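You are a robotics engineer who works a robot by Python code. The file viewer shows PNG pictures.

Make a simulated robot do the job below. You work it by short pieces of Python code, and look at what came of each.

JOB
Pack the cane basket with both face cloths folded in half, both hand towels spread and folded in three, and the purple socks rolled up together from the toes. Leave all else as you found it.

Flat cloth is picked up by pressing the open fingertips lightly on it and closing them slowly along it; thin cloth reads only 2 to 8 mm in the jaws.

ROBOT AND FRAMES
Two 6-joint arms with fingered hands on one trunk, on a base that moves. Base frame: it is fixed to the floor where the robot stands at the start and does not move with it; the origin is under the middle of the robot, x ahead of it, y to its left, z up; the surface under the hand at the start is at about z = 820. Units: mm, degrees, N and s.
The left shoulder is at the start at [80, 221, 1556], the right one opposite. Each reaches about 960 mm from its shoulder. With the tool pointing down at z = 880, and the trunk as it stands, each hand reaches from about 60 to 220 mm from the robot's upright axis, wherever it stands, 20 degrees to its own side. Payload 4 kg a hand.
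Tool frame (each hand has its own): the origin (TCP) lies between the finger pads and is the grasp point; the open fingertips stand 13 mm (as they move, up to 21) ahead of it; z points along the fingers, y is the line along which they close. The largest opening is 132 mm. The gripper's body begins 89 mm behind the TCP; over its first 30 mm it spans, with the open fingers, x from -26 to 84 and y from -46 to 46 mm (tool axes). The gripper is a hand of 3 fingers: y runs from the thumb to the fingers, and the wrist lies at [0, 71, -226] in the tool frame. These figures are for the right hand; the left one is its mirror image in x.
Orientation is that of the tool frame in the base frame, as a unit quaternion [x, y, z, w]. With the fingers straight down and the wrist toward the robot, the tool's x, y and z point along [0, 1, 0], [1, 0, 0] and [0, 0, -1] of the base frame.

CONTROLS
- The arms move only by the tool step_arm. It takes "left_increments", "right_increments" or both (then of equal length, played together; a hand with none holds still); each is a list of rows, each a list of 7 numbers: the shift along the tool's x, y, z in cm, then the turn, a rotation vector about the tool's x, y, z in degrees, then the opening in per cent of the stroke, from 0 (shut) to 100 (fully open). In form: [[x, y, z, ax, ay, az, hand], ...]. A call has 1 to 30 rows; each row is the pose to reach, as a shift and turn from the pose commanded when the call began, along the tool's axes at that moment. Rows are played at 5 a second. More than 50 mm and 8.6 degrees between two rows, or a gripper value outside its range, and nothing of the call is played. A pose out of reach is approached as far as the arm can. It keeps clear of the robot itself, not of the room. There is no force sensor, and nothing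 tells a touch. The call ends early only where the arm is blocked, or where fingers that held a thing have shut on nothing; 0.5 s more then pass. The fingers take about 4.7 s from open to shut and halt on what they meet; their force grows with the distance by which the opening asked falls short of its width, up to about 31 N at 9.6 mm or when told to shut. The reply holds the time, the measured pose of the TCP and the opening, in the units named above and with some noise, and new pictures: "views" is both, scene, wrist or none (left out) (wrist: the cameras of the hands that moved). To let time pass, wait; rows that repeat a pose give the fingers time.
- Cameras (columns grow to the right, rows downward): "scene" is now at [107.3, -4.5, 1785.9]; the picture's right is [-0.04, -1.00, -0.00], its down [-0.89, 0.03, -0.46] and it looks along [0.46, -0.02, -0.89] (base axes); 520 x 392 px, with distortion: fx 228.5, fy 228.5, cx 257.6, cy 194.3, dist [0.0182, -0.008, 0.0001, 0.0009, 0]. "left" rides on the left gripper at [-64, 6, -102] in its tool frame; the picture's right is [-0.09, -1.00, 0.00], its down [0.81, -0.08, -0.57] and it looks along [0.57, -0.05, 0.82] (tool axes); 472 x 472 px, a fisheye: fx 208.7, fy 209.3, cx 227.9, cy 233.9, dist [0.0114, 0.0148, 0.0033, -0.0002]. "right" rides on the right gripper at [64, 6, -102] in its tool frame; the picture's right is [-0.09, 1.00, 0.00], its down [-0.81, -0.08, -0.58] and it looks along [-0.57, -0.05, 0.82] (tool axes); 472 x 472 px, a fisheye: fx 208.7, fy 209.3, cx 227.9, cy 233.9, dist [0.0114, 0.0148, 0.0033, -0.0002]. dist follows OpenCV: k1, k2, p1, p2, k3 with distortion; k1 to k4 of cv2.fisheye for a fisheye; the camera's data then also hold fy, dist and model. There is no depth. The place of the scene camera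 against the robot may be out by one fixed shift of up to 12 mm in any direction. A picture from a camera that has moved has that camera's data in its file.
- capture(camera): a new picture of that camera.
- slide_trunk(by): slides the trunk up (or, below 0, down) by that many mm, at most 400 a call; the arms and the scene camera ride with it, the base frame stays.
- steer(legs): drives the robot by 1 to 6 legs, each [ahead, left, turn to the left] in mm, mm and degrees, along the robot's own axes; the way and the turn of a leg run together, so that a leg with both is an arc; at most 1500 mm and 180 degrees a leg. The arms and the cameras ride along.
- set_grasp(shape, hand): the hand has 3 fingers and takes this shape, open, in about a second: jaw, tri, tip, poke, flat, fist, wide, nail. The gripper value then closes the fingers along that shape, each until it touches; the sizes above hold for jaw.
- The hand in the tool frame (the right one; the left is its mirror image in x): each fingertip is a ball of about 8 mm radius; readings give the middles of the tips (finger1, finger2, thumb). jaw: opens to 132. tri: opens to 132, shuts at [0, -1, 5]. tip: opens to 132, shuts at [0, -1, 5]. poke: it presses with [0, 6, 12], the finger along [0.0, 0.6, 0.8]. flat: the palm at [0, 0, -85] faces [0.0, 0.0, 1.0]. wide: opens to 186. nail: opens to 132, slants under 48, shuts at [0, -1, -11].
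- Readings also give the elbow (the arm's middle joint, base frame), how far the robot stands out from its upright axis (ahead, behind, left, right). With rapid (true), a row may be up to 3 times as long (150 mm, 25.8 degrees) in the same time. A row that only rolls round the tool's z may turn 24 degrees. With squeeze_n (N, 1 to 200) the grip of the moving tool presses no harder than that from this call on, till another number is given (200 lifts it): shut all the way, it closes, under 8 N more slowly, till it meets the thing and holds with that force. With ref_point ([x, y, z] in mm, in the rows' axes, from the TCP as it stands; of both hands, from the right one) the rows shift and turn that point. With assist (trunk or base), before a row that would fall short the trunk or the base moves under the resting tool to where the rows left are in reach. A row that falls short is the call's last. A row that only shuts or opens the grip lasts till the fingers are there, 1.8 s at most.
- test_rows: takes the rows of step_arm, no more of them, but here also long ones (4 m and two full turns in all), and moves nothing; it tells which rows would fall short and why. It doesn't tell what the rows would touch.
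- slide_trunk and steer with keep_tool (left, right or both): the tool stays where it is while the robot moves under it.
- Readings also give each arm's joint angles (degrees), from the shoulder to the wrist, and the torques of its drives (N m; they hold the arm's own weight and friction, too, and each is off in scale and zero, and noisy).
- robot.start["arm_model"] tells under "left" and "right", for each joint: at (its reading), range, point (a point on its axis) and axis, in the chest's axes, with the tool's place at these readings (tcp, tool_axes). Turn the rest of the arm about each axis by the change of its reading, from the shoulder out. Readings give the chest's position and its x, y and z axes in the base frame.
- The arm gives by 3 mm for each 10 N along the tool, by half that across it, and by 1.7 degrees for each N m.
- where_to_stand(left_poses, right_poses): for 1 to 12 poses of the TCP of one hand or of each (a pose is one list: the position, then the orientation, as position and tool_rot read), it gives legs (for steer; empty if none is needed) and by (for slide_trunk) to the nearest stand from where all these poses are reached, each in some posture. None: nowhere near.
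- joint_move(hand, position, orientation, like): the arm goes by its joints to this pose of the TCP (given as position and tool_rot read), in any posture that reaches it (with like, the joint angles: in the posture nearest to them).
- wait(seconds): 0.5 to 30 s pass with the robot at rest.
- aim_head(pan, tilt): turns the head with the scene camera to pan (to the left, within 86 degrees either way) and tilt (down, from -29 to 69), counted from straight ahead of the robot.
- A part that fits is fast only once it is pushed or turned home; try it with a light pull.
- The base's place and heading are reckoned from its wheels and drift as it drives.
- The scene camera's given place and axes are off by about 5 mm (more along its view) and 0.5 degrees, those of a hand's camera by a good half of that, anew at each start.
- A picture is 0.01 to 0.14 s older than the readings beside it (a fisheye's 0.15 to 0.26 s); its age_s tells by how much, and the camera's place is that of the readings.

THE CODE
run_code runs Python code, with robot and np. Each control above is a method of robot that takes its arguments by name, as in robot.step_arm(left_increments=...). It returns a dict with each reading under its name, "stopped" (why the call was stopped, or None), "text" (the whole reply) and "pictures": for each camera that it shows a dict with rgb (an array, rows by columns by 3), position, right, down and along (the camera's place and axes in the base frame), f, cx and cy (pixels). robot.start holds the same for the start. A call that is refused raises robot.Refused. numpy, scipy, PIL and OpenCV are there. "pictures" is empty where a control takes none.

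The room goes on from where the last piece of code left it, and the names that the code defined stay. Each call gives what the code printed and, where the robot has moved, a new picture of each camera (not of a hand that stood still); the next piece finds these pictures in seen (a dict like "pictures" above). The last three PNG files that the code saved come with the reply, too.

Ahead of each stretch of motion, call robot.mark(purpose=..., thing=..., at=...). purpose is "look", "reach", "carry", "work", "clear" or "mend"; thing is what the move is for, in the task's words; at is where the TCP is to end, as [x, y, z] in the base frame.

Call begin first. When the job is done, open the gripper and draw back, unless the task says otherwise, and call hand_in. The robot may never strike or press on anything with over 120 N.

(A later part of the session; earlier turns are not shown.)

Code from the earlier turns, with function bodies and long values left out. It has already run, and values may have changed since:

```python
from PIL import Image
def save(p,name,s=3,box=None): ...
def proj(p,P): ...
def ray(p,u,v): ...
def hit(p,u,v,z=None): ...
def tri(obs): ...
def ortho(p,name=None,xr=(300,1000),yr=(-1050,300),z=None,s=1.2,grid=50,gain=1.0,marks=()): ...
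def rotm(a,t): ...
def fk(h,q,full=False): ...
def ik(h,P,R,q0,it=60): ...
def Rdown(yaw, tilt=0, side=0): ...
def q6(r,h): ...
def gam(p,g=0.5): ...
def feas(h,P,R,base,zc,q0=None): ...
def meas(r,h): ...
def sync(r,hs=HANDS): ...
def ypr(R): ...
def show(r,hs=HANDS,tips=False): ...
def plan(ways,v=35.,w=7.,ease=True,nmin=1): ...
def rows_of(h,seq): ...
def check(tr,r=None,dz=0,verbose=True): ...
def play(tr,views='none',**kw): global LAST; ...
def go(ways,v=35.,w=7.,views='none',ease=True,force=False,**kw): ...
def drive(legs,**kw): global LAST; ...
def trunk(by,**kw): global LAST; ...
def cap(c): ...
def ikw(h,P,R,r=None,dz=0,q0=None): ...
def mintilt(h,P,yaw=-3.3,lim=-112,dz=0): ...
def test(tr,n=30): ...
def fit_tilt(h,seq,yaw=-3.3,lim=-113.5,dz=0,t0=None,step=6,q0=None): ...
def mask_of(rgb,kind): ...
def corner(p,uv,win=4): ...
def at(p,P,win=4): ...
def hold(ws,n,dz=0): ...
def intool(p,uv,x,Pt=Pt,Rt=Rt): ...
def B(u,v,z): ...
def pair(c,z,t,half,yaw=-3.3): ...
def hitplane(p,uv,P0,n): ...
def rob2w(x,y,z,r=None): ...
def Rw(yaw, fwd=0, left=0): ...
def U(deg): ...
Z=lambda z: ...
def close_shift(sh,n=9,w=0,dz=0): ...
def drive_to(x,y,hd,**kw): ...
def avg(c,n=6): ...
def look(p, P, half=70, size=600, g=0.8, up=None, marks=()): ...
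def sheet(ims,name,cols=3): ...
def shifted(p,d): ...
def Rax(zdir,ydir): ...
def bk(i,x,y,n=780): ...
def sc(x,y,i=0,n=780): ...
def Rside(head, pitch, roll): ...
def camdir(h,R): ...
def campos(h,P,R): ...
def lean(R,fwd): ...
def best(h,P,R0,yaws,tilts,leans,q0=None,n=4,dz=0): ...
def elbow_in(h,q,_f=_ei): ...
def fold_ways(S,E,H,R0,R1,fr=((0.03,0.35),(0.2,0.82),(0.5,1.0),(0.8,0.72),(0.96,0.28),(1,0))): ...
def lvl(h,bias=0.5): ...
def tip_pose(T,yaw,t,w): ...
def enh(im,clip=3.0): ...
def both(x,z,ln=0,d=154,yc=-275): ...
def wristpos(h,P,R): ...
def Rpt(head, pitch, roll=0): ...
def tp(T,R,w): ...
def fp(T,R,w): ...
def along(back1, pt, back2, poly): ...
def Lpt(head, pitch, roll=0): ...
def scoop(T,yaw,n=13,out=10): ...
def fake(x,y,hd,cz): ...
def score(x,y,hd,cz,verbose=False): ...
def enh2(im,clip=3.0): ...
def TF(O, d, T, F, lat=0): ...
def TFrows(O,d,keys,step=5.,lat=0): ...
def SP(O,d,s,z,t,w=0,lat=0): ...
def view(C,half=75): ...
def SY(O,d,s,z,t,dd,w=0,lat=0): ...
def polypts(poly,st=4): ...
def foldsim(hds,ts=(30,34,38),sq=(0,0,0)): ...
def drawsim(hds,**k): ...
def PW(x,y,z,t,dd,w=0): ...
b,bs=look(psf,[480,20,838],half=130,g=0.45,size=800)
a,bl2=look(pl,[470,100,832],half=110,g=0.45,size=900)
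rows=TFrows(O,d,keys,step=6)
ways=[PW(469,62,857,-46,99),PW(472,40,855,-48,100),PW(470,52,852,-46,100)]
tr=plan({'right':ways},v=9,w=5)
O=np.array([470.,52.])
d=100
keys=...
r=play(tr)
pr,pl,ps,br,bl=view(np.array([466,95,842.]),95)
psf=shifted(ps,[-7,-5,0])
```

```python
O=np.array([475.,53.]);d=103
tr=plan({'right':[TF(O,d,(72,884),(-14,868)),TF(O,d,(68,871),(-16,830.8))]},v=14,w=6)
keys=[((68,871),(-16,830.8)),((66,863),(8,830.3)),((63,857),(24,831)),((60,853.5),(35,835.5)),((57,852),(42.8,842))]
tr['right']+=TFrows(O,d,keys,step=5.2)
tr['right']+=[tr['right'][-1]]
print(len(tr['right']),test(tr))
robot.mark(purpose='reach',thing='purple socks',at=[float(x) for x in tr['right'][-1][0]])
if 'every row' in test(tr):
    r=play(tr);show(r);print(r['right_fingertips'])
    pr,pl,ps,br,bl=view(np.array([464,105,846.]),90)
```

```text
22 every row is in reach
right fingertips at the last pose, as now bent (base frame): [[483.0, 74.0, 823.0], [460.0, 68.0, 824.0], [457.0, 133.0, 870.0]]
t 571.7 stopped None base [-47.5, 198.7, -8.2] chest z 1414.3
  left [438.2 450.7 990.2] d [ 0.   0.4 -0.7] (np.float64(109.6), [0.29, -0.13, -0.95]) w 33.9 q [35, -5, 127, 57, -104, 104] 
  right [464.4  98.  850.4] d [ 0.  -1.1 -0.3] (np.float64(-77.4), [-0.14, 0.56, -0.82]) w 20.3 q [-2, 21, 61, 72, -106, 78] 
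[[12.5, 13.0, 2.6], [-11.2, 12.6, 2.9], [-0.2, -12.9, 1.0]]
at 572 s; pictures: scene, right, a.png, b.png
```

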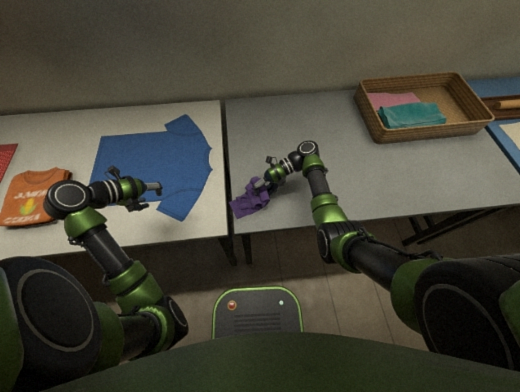

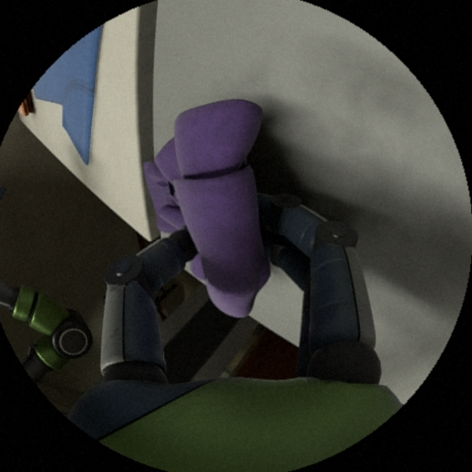

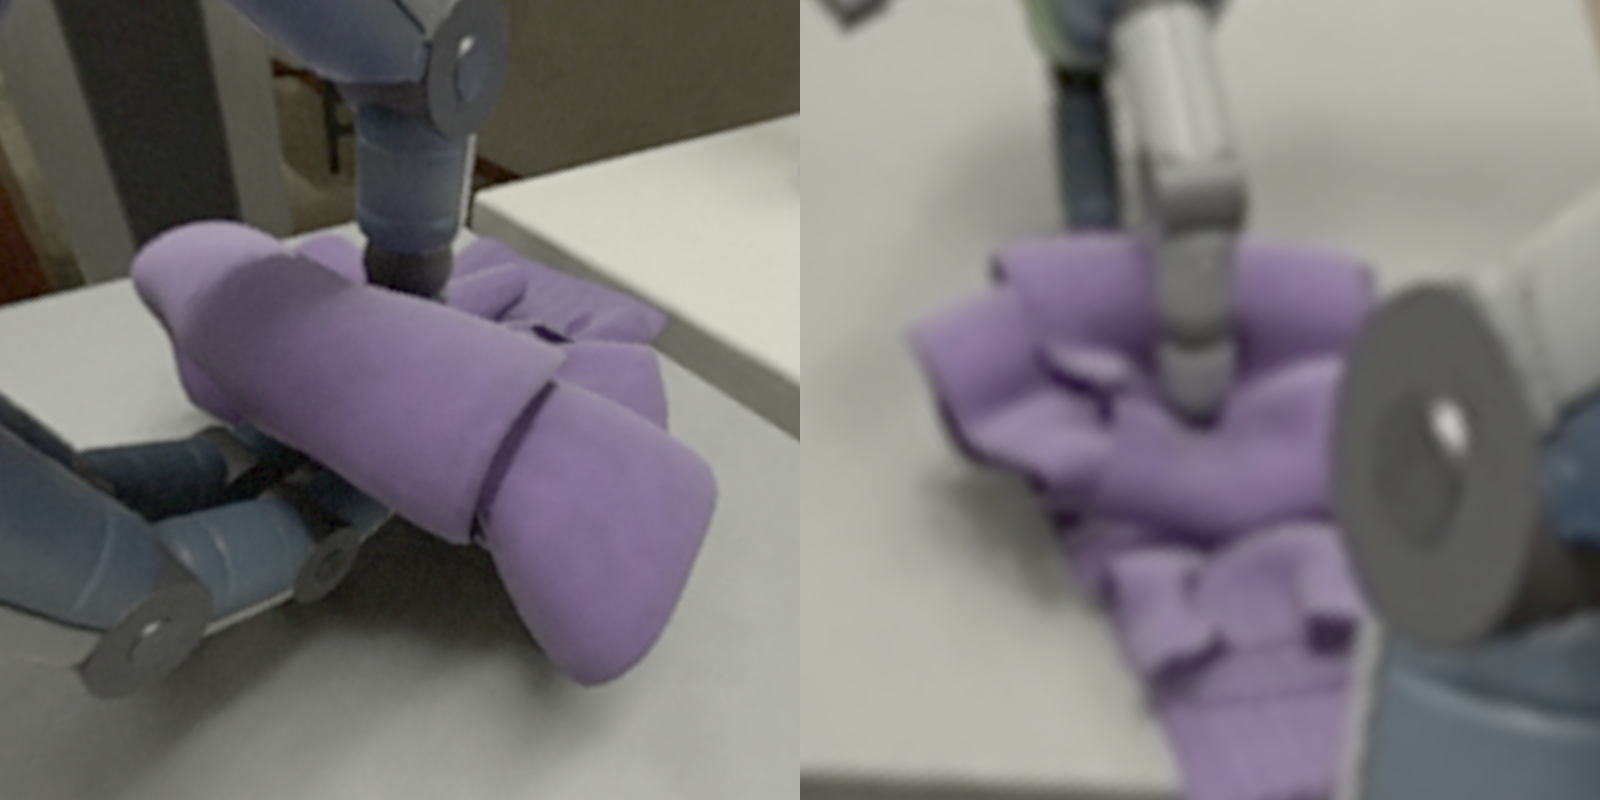

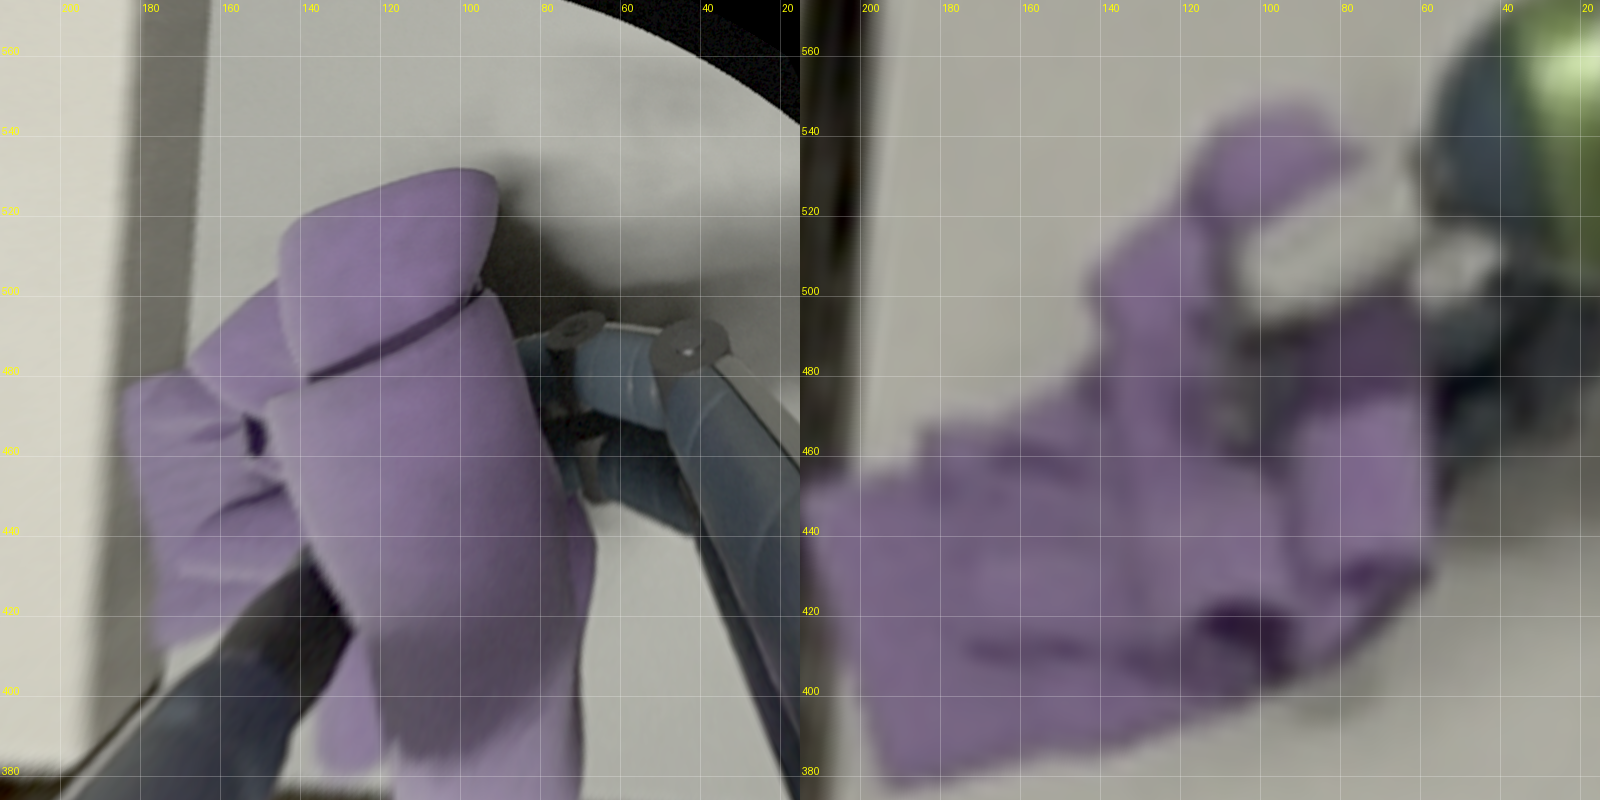

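```python
ways=[PW(470,72,862,32,103),PW(480,28,871,18,103),PW(479,34,879,-14,103),PW(476,50,872,-39,103),PW(472,70,860,-48,103),PW(470,80,856,-48,103)]
tr=plan({'right':ways},v=12,w=6)
print(len(tr['right']),test(tr))
robot.mark(purpose='work',thing='purple socks',at=[470,80,856])
r=play(tr);show(r);print(r['right_fingertips'])
pr,pl,ps,br,bl=view(np.array([468,85,845.]),95)
```

```text
21 every row is in reach
right fingertips at the last pose, as now bent (base frame): [[485.0, 72.0, 863.0], [461.0, 66.0, 864.0], [469.0, 87.0, 846.0]]
t 576.3 stopped None base [-47.5, 198.7, -8.2] chest z 1414.3
  left [438.3 451.2 990.1] d [ 0.1  0.9 -0.8] (np.float64(109.6), [0.29, -0.13, -0.95]) w 33.9 q [35, -5, 127, 57, -104, 104] 
  right [470.4  79.  856.2] d [ 0.4 -1.   0.2] (np.float64(-76.9), [0.17, -0.72, -0.67]) w 17.9 q [-36, 18, 77, -8, -97, 104] 
[[11.7, 16.0, 4.8], [-11.9, 14.7, 5.1], [0.0, -8.6, -0.8]]
at 576 s; pictures: scene, right, a.png, b.png
```

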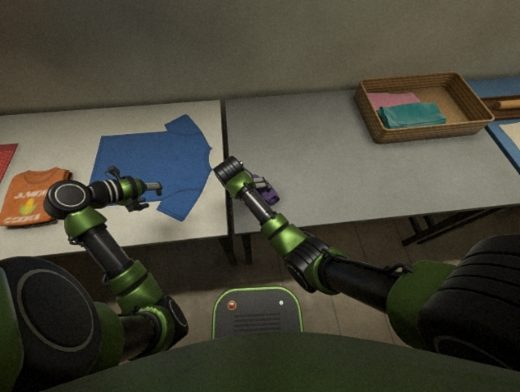

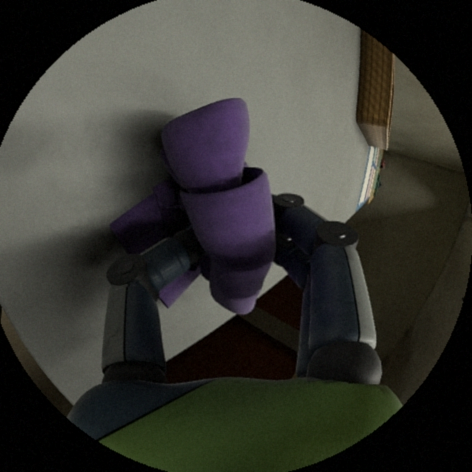

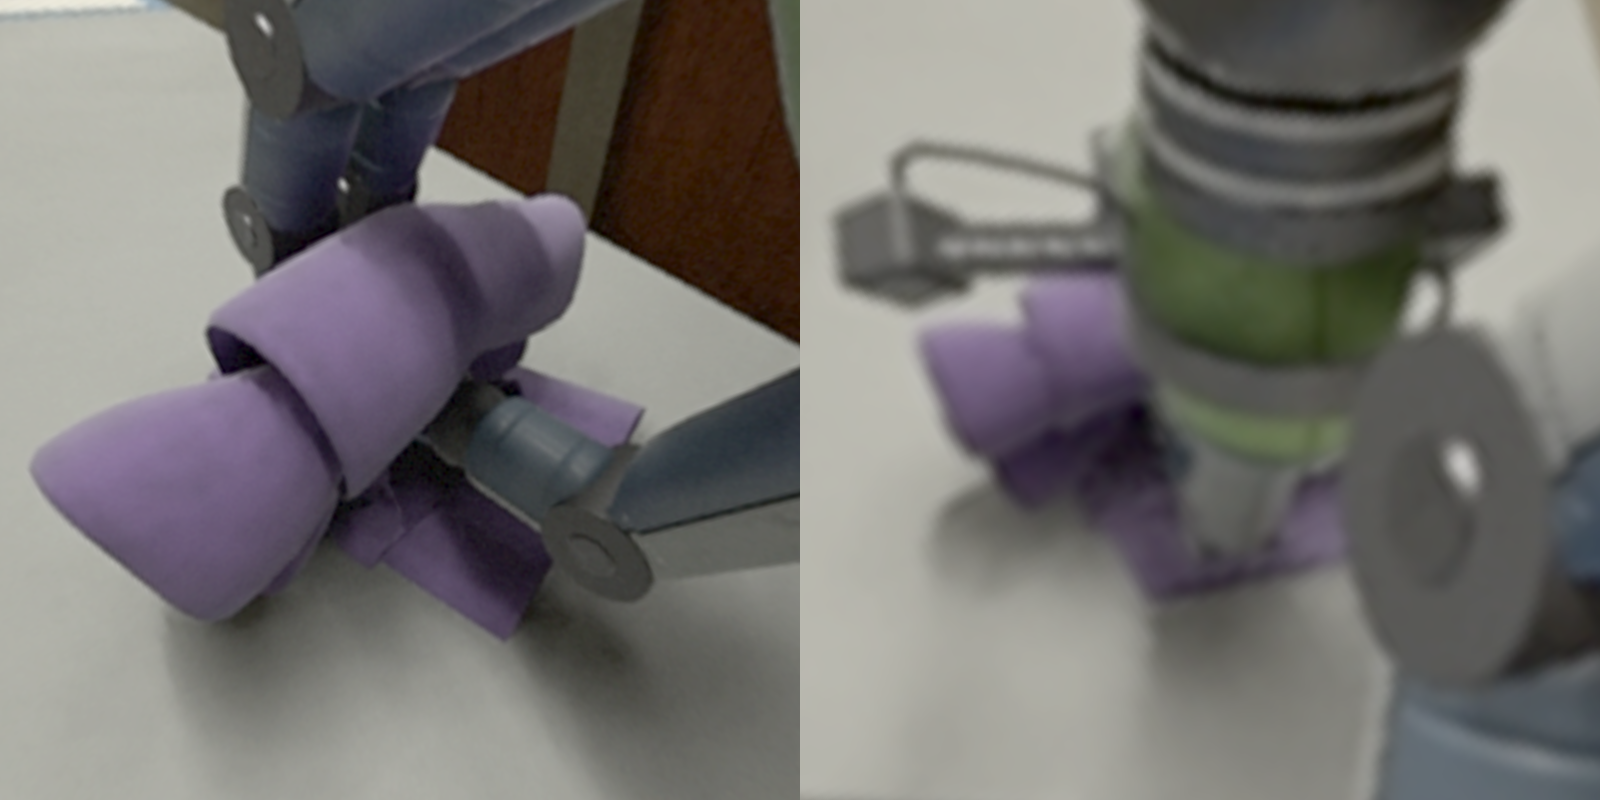

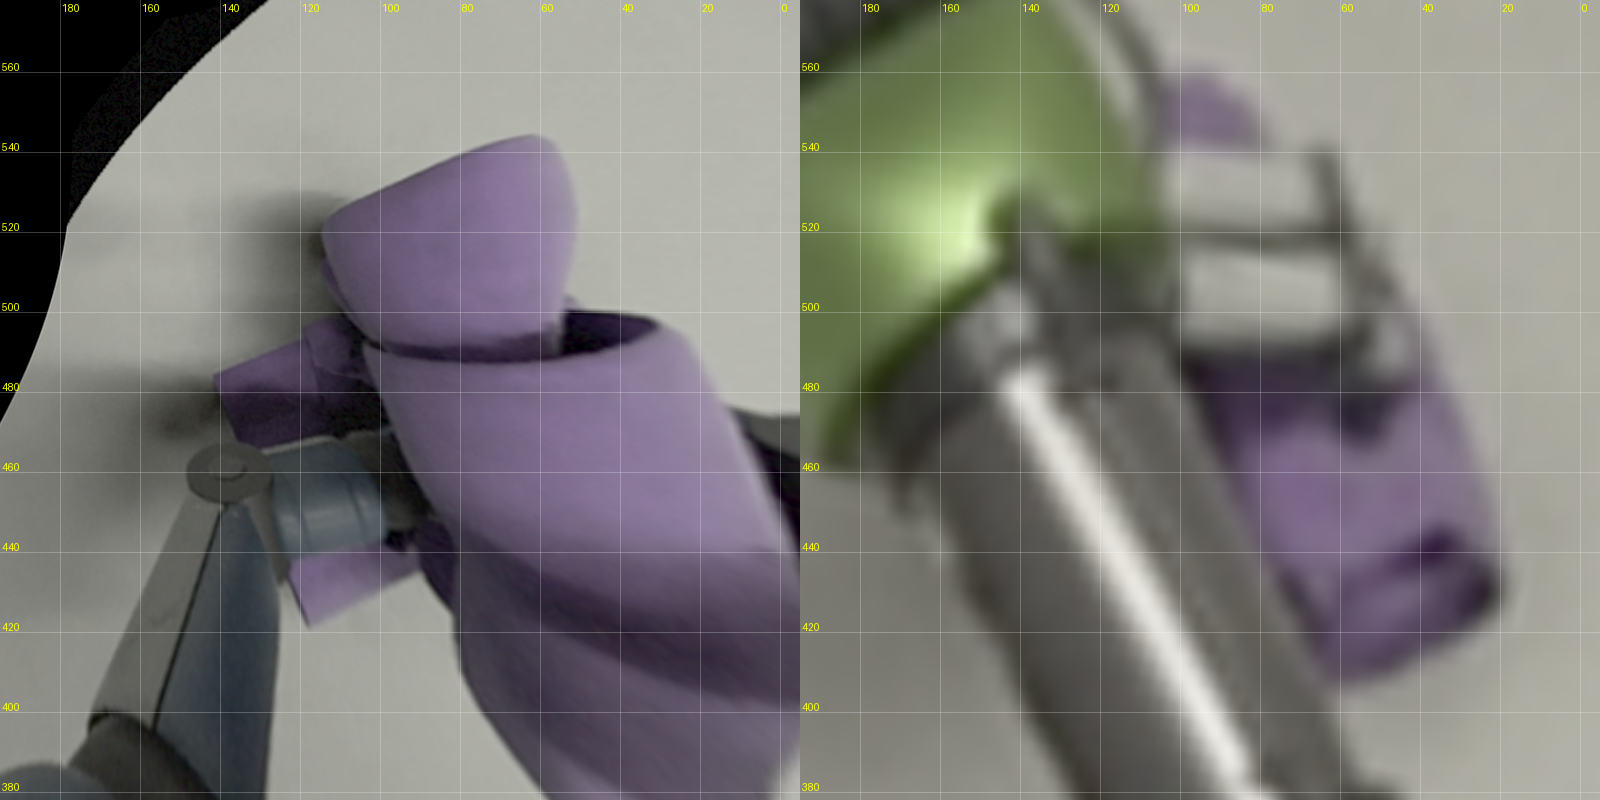

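```python
O=np.array([470.,80.]);d=103
keys=[((2.8,846.6),(-9.0,859.4)),((22,841),(-9,865)),((44,840),(8,866)),((60,843),(22,865)),((67,851),(27,864)),((68,870),(18,880)),((58,890),(-24,888))]
tr={'right':TFrows(O,d,keys,step=6)}
print(len(tr['right']),test(tr))
robot.mark(purpose='work',thing='purple socks',at=[float(x) for x in tr['right'][-1][0]])
r=play(tr);show(r)
pr,pl,ps,br,bl=view(np.array([464,100,842.]),95)
psf=shifted(ps,[-7,-5,0])
ortho(dict(psf,rgb=gam(psf,0.55)),'c.png',xr=(360,580),yr=(-40,260),z=826,s=4,grid=20)
```

```text
25 every row is in reach
right fingertips at the last pose, as now bent (base frame): [[482.0, 83.0, 888.0], [458.0, 79.0, 888.0], [465.0, 104.0, 895.0]]
t 581.8 stopped None base [-47.5, 198.7, -8.2] chest z 1414.3
  left [438.2 450.9 990.2] d [ 0.   0.6 -0.7] (np.float64(109.6), [0.29, -0.13, -0.95]) w 33.9 q [35, -5, 127, 57, -104, 104] 
  right [466.9  95.9 893.5] d [ 0.7 -0.6  0. ] (np.float64(-77.1), [-0.01, 0.02, -1.0]) w 63.8 q [-15, 16, 89, 43, -106, 96]
at 582 s; pictures: scene, right, a.png, b.png, c.png
```

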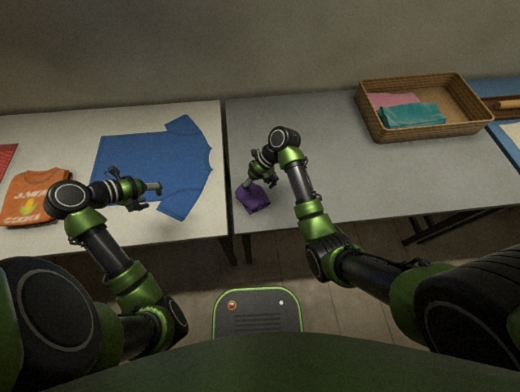

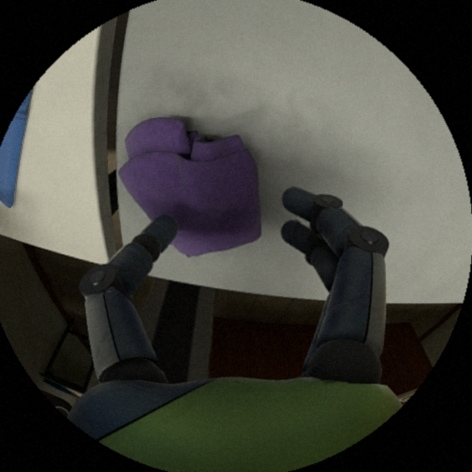

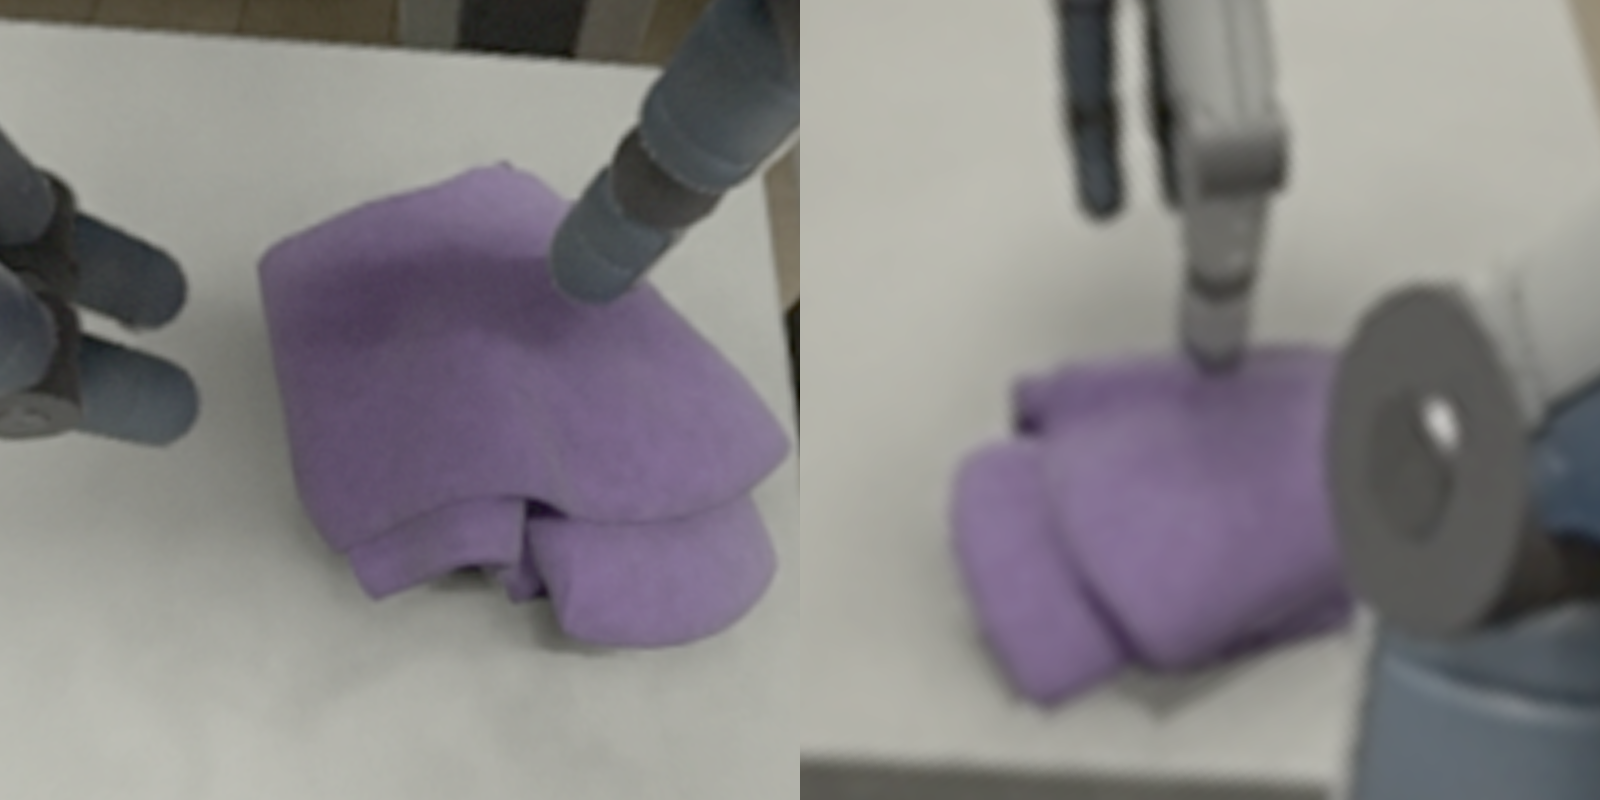

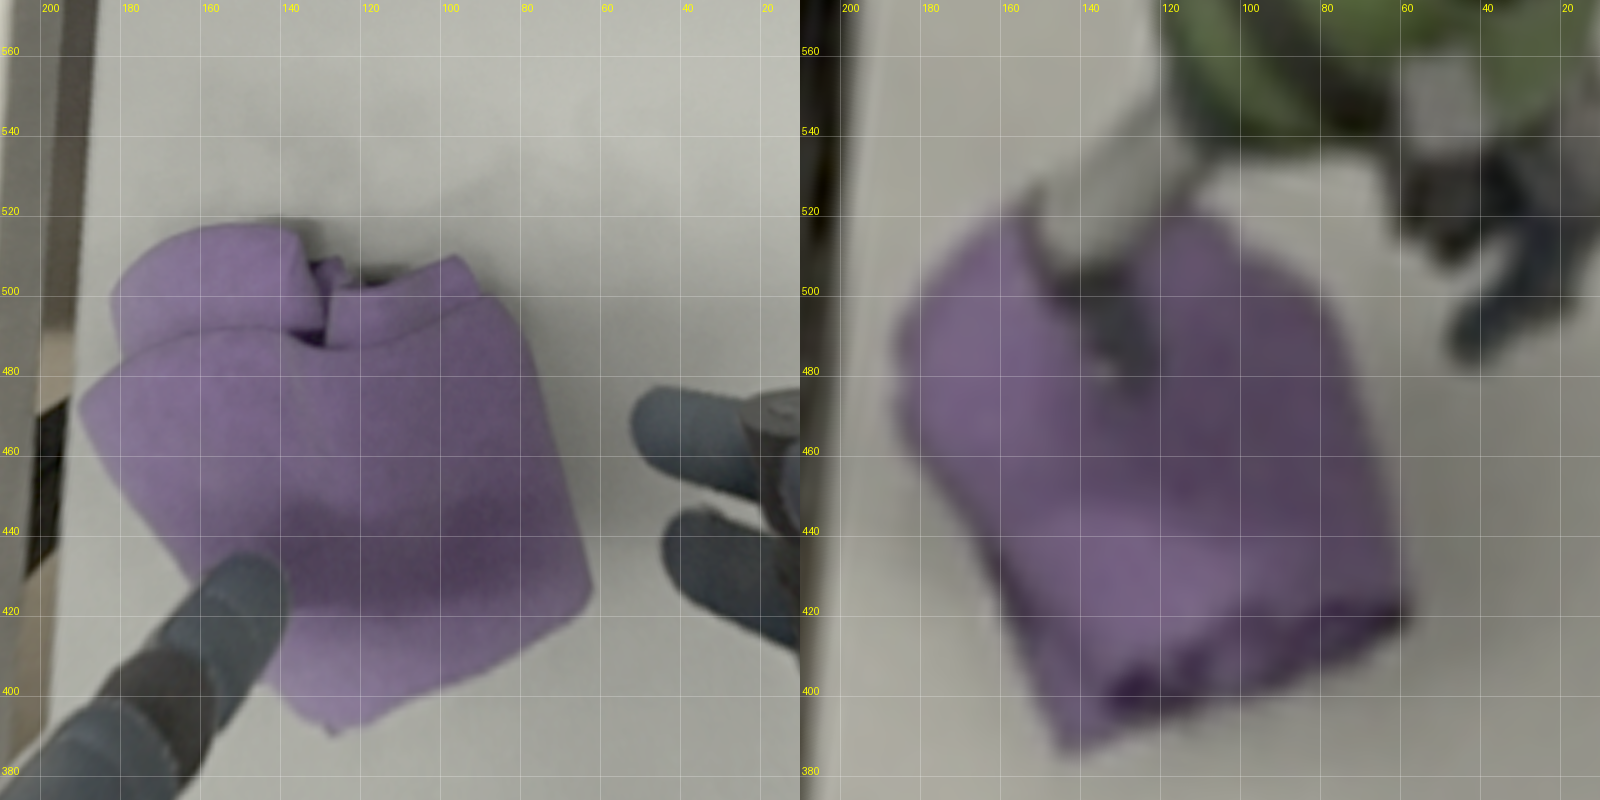

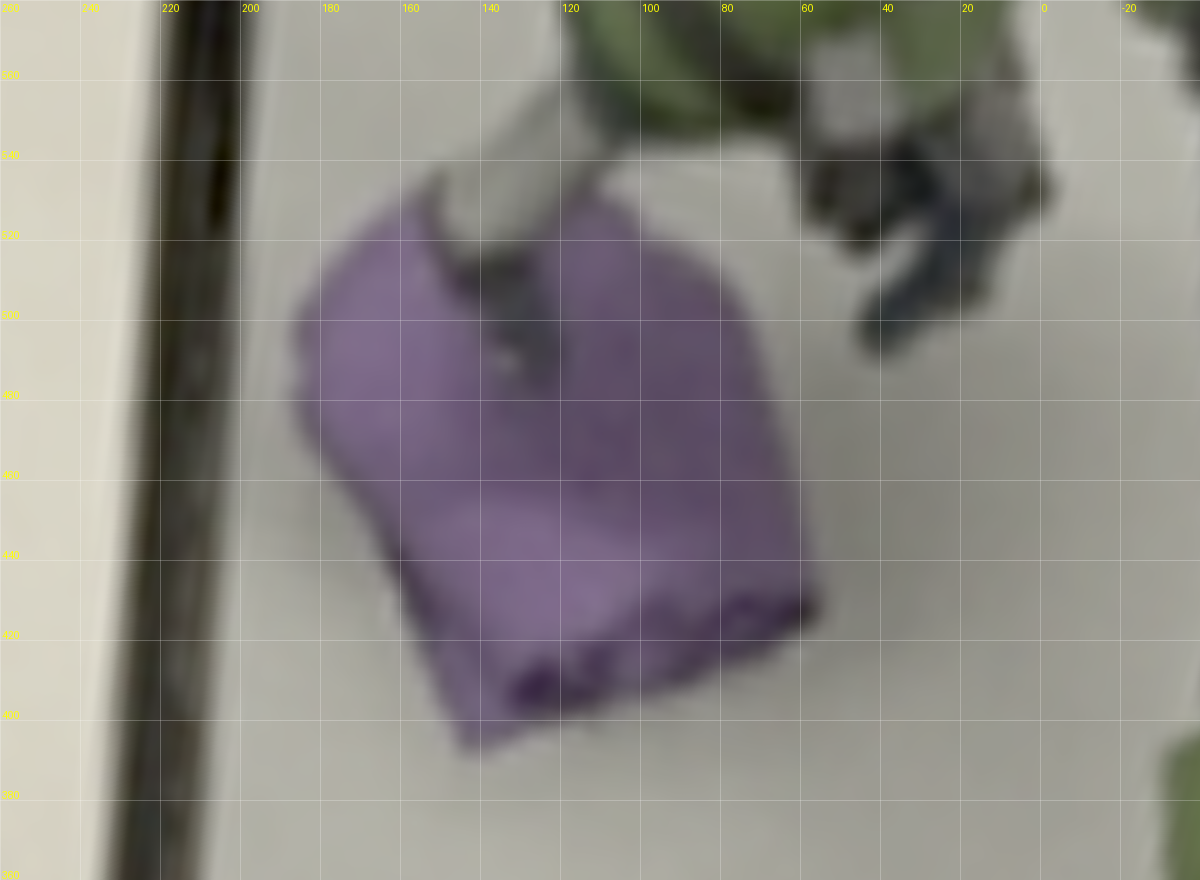

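```python
for side in (-20,-30,-40):
    R=Rdown(110-180,0,side);P=np.array([562,153,848.])
    tr=plan({'right':[(np.array([530,130,893.]),Rdown(106-180,0,side*0.5),72),(P,R,80)]},v=22,w=6)
    print(side,np.round(P+R@np.array([64,6,-102.])),len(tr['right']),test(tr)[:160])
```

```text
-20 [653. 180. 922.] 8 right hand would fall short: row 7, 8 (row 7: the arm is stretched; short by 17.0 mm and 3.0 degrees; the last pose is in reach with the trunk moved by -100.0 m
-30 [664. 184. 904.] 8 right hand would fall short: row 6, 7, 8 (row 6: the arm is stretched; short by 16.0 mm and 4.0 degrees; the last pose is in reach with the trunk moved by -250.
-40 [672. 187. 885.] 9 right hand would fall short: row 6, 7, 8, 9 (row 6: the arm is stretched; short by 15.0 mm and 5.0 degrees; no clear posture reaches the last pose from here; it
at 582 s; pictures: scene
```

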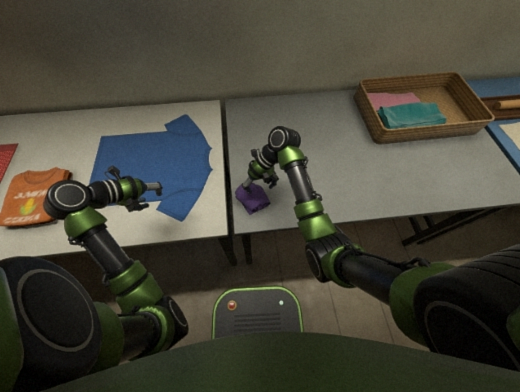

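```python
for side,tl,P in ((-12,0,[560,150,842.]),(-15,10,[555,150,845.]),(-8,0,[570,155,838.]),(0,0,[580,158,836.]),(-20,0,[545,146,850.])):
    R=Rdown(108-180,tl,side);P=np.array(P)
    tr=plan({'right':[(np.array([530,130,893.]),Rdown(106-180,tl/2,side*0.5),72),(P,R,80)]},v=22,w=6)
    C=P+R@np.array([64,6,-102.]);e=C-np.array([508,135,842])
    print(side,np.round(C),round(np.degrees(np.arctan2(e[2],np.hypot(e[0],e[1])))),len(tr['right']),test(tr)[:260])
```

```text
-12 [642. 170. 928.] 32 8 right hand would fall short: row 8 (row 8: the arm is stretched; short by 6.0 mm and 0.0 degrees; the last pose is in reach with the trunk moved by -150.0 mm; with assist the robot looks for a place from which the rows are in reach)
right fingertips at the las
-15 [645. 158. 925.] 31 8 right hand would fall short: row 7, 8 (row 7: the arm is stretched; short by 8.0 mm and 1.0 degrees; the last pose is in reach with the trunk moved by -50.0 mm; with assist the robot looks for a place from which the rows are in reach)
right fingertips at the l
-8 [646. 173. 930.] 32 9 every row is in reach
right fingertips at the last pose, as now bent (base frame): [[593.0, 120.0, 831.0], [571.0, 112.0, 834.0], [557.0, 193.0, 834.0]]
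0 [643. 172. 938.] 34 9 every row is in reach
right fingertips at the last pose, as now bent (base frame): [[604.0, 123.0, 831.0], [581.0, 116.0, 831.0], [568.0, 196.0, 832.0]]
-20 [637. 170. 924.] 31 7 right hand would fall short: row 7 (row 7: the arm is stretched; short by 15.0 mm and 2.0 degrees; the last pose is in reach with the trunk moved by -50.0 mm; with assist the robot looks for a place from which the rows are in reach)
right fingertips at the las
at 582 s; pictures: scene
```

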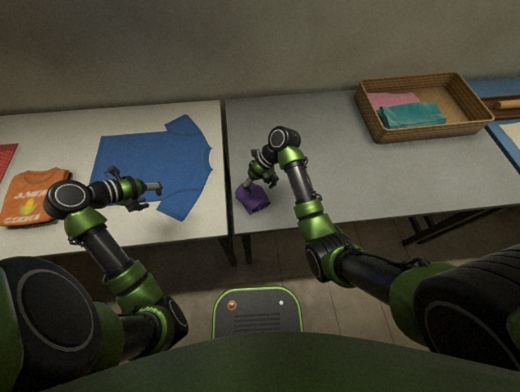

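```python
R=Rdown(108-180,0,-8);P=np.array([572,150,839.])
tr=plan({'right':[(np.array([545,132,890.]),Rdown(106-180,0,-5),72),(P,R,80)]},v=24,w=6)
print(test(tr)[:200])
robot.mark(purpose='look',thing='purple socks',at=[572,150,839])
r=play(tr);show(r)
pr=avg('right',14);pl=avg('left',10);ps=avg('scene',10)
a,br=look(pr,[500,135,838],half=62,g=0.42,size=1100);Image.fromarray(a).save('a.png')
a,bl=look(pl,[460,125,838],half=85,g=0.5,size=800)
psf=shifted(ps,[-7,-5,0]);b,bs=look(psf,[450,120,838],half=85,g=0.45,size=800);sheet([a,b],'b.png',2)
```

```text
right hand would fall short: row 8 (row 8: the arm is stretched; short by 3.0 mm and 0.0 degrees; the last pose is in reach with the trunk moved by -150.0 mm; with assist the robot looks for a place f
!! time_s: 584.8
left_position: [438.0, 451.2, 990.2]
left_tool_rot: [-0.181, 0.97, -0.094, 0.133]
left_width: 33.9
left_shape: jaw
left_fingertips: [[-12.7, 25.7, 5.0], [11.9, 26.1, 4.5], [0.1, -27.5, 4.5]]
left_joint angles: [35.2, -5.0, 0.0, 127.3, 57.1, -104.2, 103.6]
left_joint torques: [0.86, 6.66, -1.18, 6.97, 0.52, 0.39, -0.12]
left_elbow: [70.0, 405.0, 1038.0]
right_position: [573.1, 149.0, 840.7]
right_tool_rot: [0.985, 0.155, -0.068, 0.01]
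right_width: 79.0
right_shape: jaw
right_fingertips: [[12.2, 47.7, 4.2], [-11.4, 48.5, 5.1], [-0.5, -48.9, 3.9]]
right_joint angles: [-19.6, 56.0, 0.0, 10.6, 39.4, -81.9, 75.1]
right_joint torques: [-0.13, 21.78, 0.59, 7.67, 0.6, -0.25, -0.03]
righ
t 584.8 stopped None base [-47.5, 198.7, -8.2] chest z 1414.9
  left [438.  451.2 990.2] d [-0.2  0.9 -0.7] (np.float64(109.6), [0.29, -0.13, -0.95]) w 33.9 q [35, -5, 127, 57, -104, 104] 
  right [573.1 149.  840.7] d [ 1.1 -1.   1.7] (np.float64(-72.1), [-0.13, -0.04, -0.99]) w 79.0 q [-20, 56, 11, 39, -82, 75] 
Traceback (most recent call last):
  File "code202", line 5, in <module>
    r=play(tr);show(r)
  File "code6", line 67, in play
    print('!!',r['text'][:700]);show(r);sync(r,list(tr));raise RuntimeError('stopped')
                                                         ^^^^^^^^^^^^^^^^^^^^^^^^^^^^^
RuntimeError: stopped
at 585 s; pictures: scene, right
```

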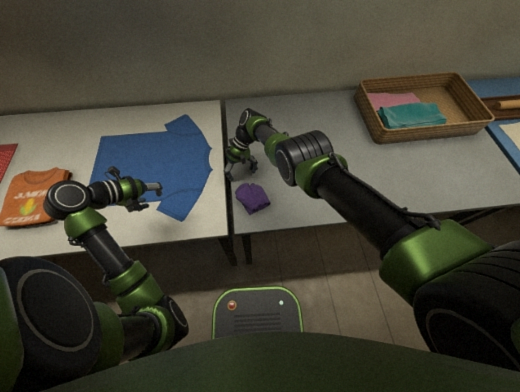

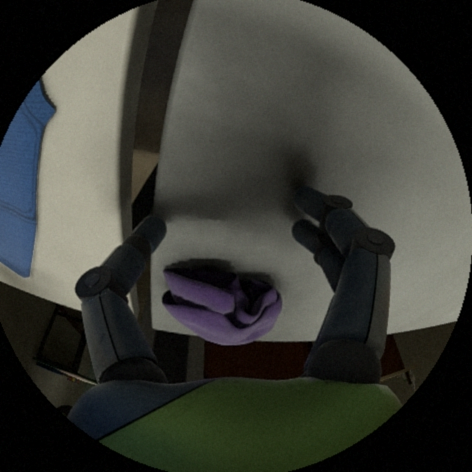

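```python
pr=avg('right',16);pl=avg('left',10);ps=avg('scene',10)
a,br=look(pr,[500,135,838],half=62,g=0.4,size=1100);Image.fromarray(a).save('a.png')
a,bl=look(pl,[460,125,838],half=85,g=0.5,size=800)
psf=shifted(ps,[-7,-5,0]);b,bs=look(psf,[450,120,838],half=85,g=0.45,size=800);sheet([a,b],'b.png',2)
```

```text
at 585 s; pictures: a.png, b.png
```

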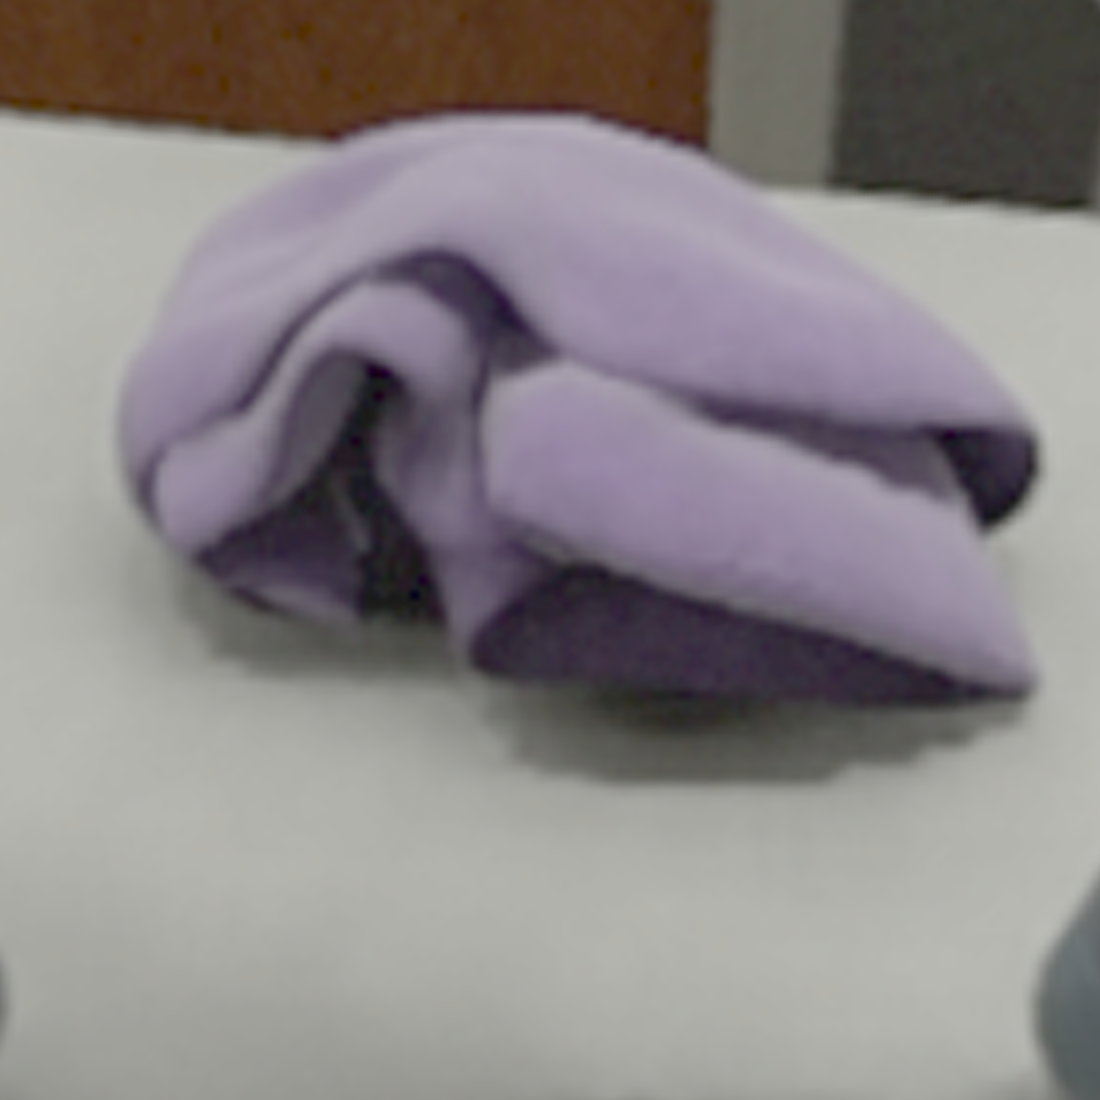

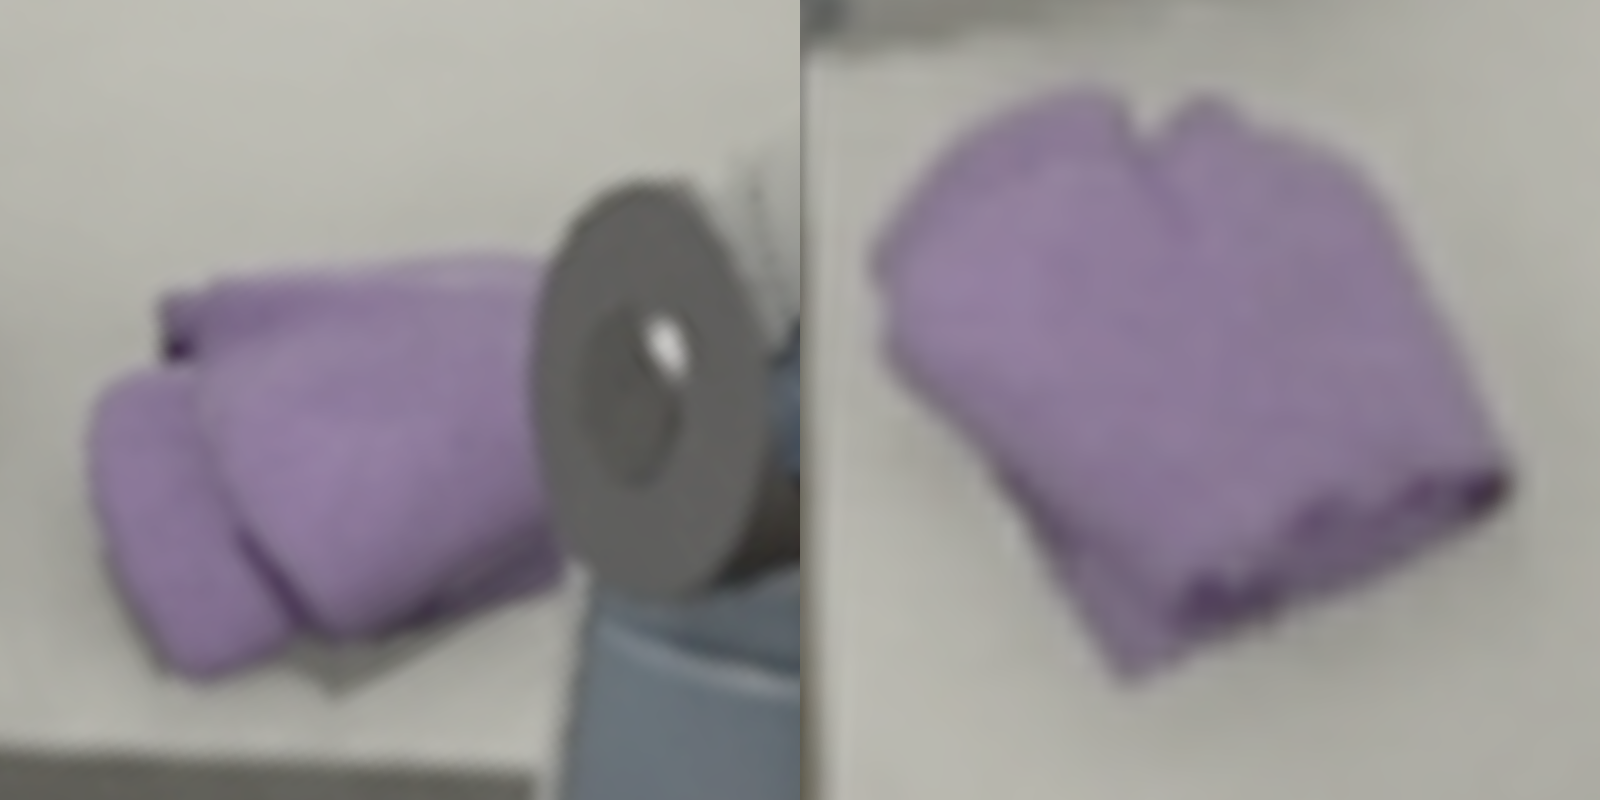

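```python
O=np.array([471.,73.]);d=110
tr=plan({'right':[(np.array([548,138,893.]),Rdown(109-180,4,-4),76),TF(O,d,(72,890),(-15,870)),TF(O,d,(68,872),(-16,830.8))]},v=[24,24,14],w=6)
keys=[((68,872),(-16,830.8)),((64,863),(6,830.3)),((59,857),(20,831)),((55,853.5),(30,835.5)),((52,852),(37.8,842))]
tr['right']+=TFrows(O,d,keys,step=5.2)
tr['right']+=[tr['right'][-1]]
t_=test(tr);print(len(tr['right']),t_[:120])
if 'every row' in t_:
    robot.mark(purpose='reach',thing='purple socks',at=[float(x) for x in tr['right'][-1][0]])
    r=play(tr);show(r);print(r['right_fingertips'])
    pr,pl,ps,br,bl=view(np.array([455,120,846.]),90)
```

```text
25 every row is in reach
right fingertips at the last pose, as now bent (base frame): [[478.0, 83.0, 820.0], [456.0, 74.0, 
t 590.2 stopped None base [-47.5, 198.7, -8.2] chest z 1414.7
  left [438.2 450.7 990.2] d [ 0.   0.4 -0.7] (np.float64(109.6), [0.29, -0.13, -0.95]) w 33.9 q [35, -5, 127, 57, -104, 104] 
  right [454.6 111.9 851.4] d [-1.9 -0.9  0.7] (np.float64(-69.8), [-0.2, 0.54, -0.81]) w 17.6 q [-5, 23, 58, 71, -110, 75] 
[[12.6, 12.7, 3.3], [-12.5, 12.4, 2.8], [0.3, -9.1, -0.2]]
at 593 s; pictures: scene, right, a.png, b.png
```

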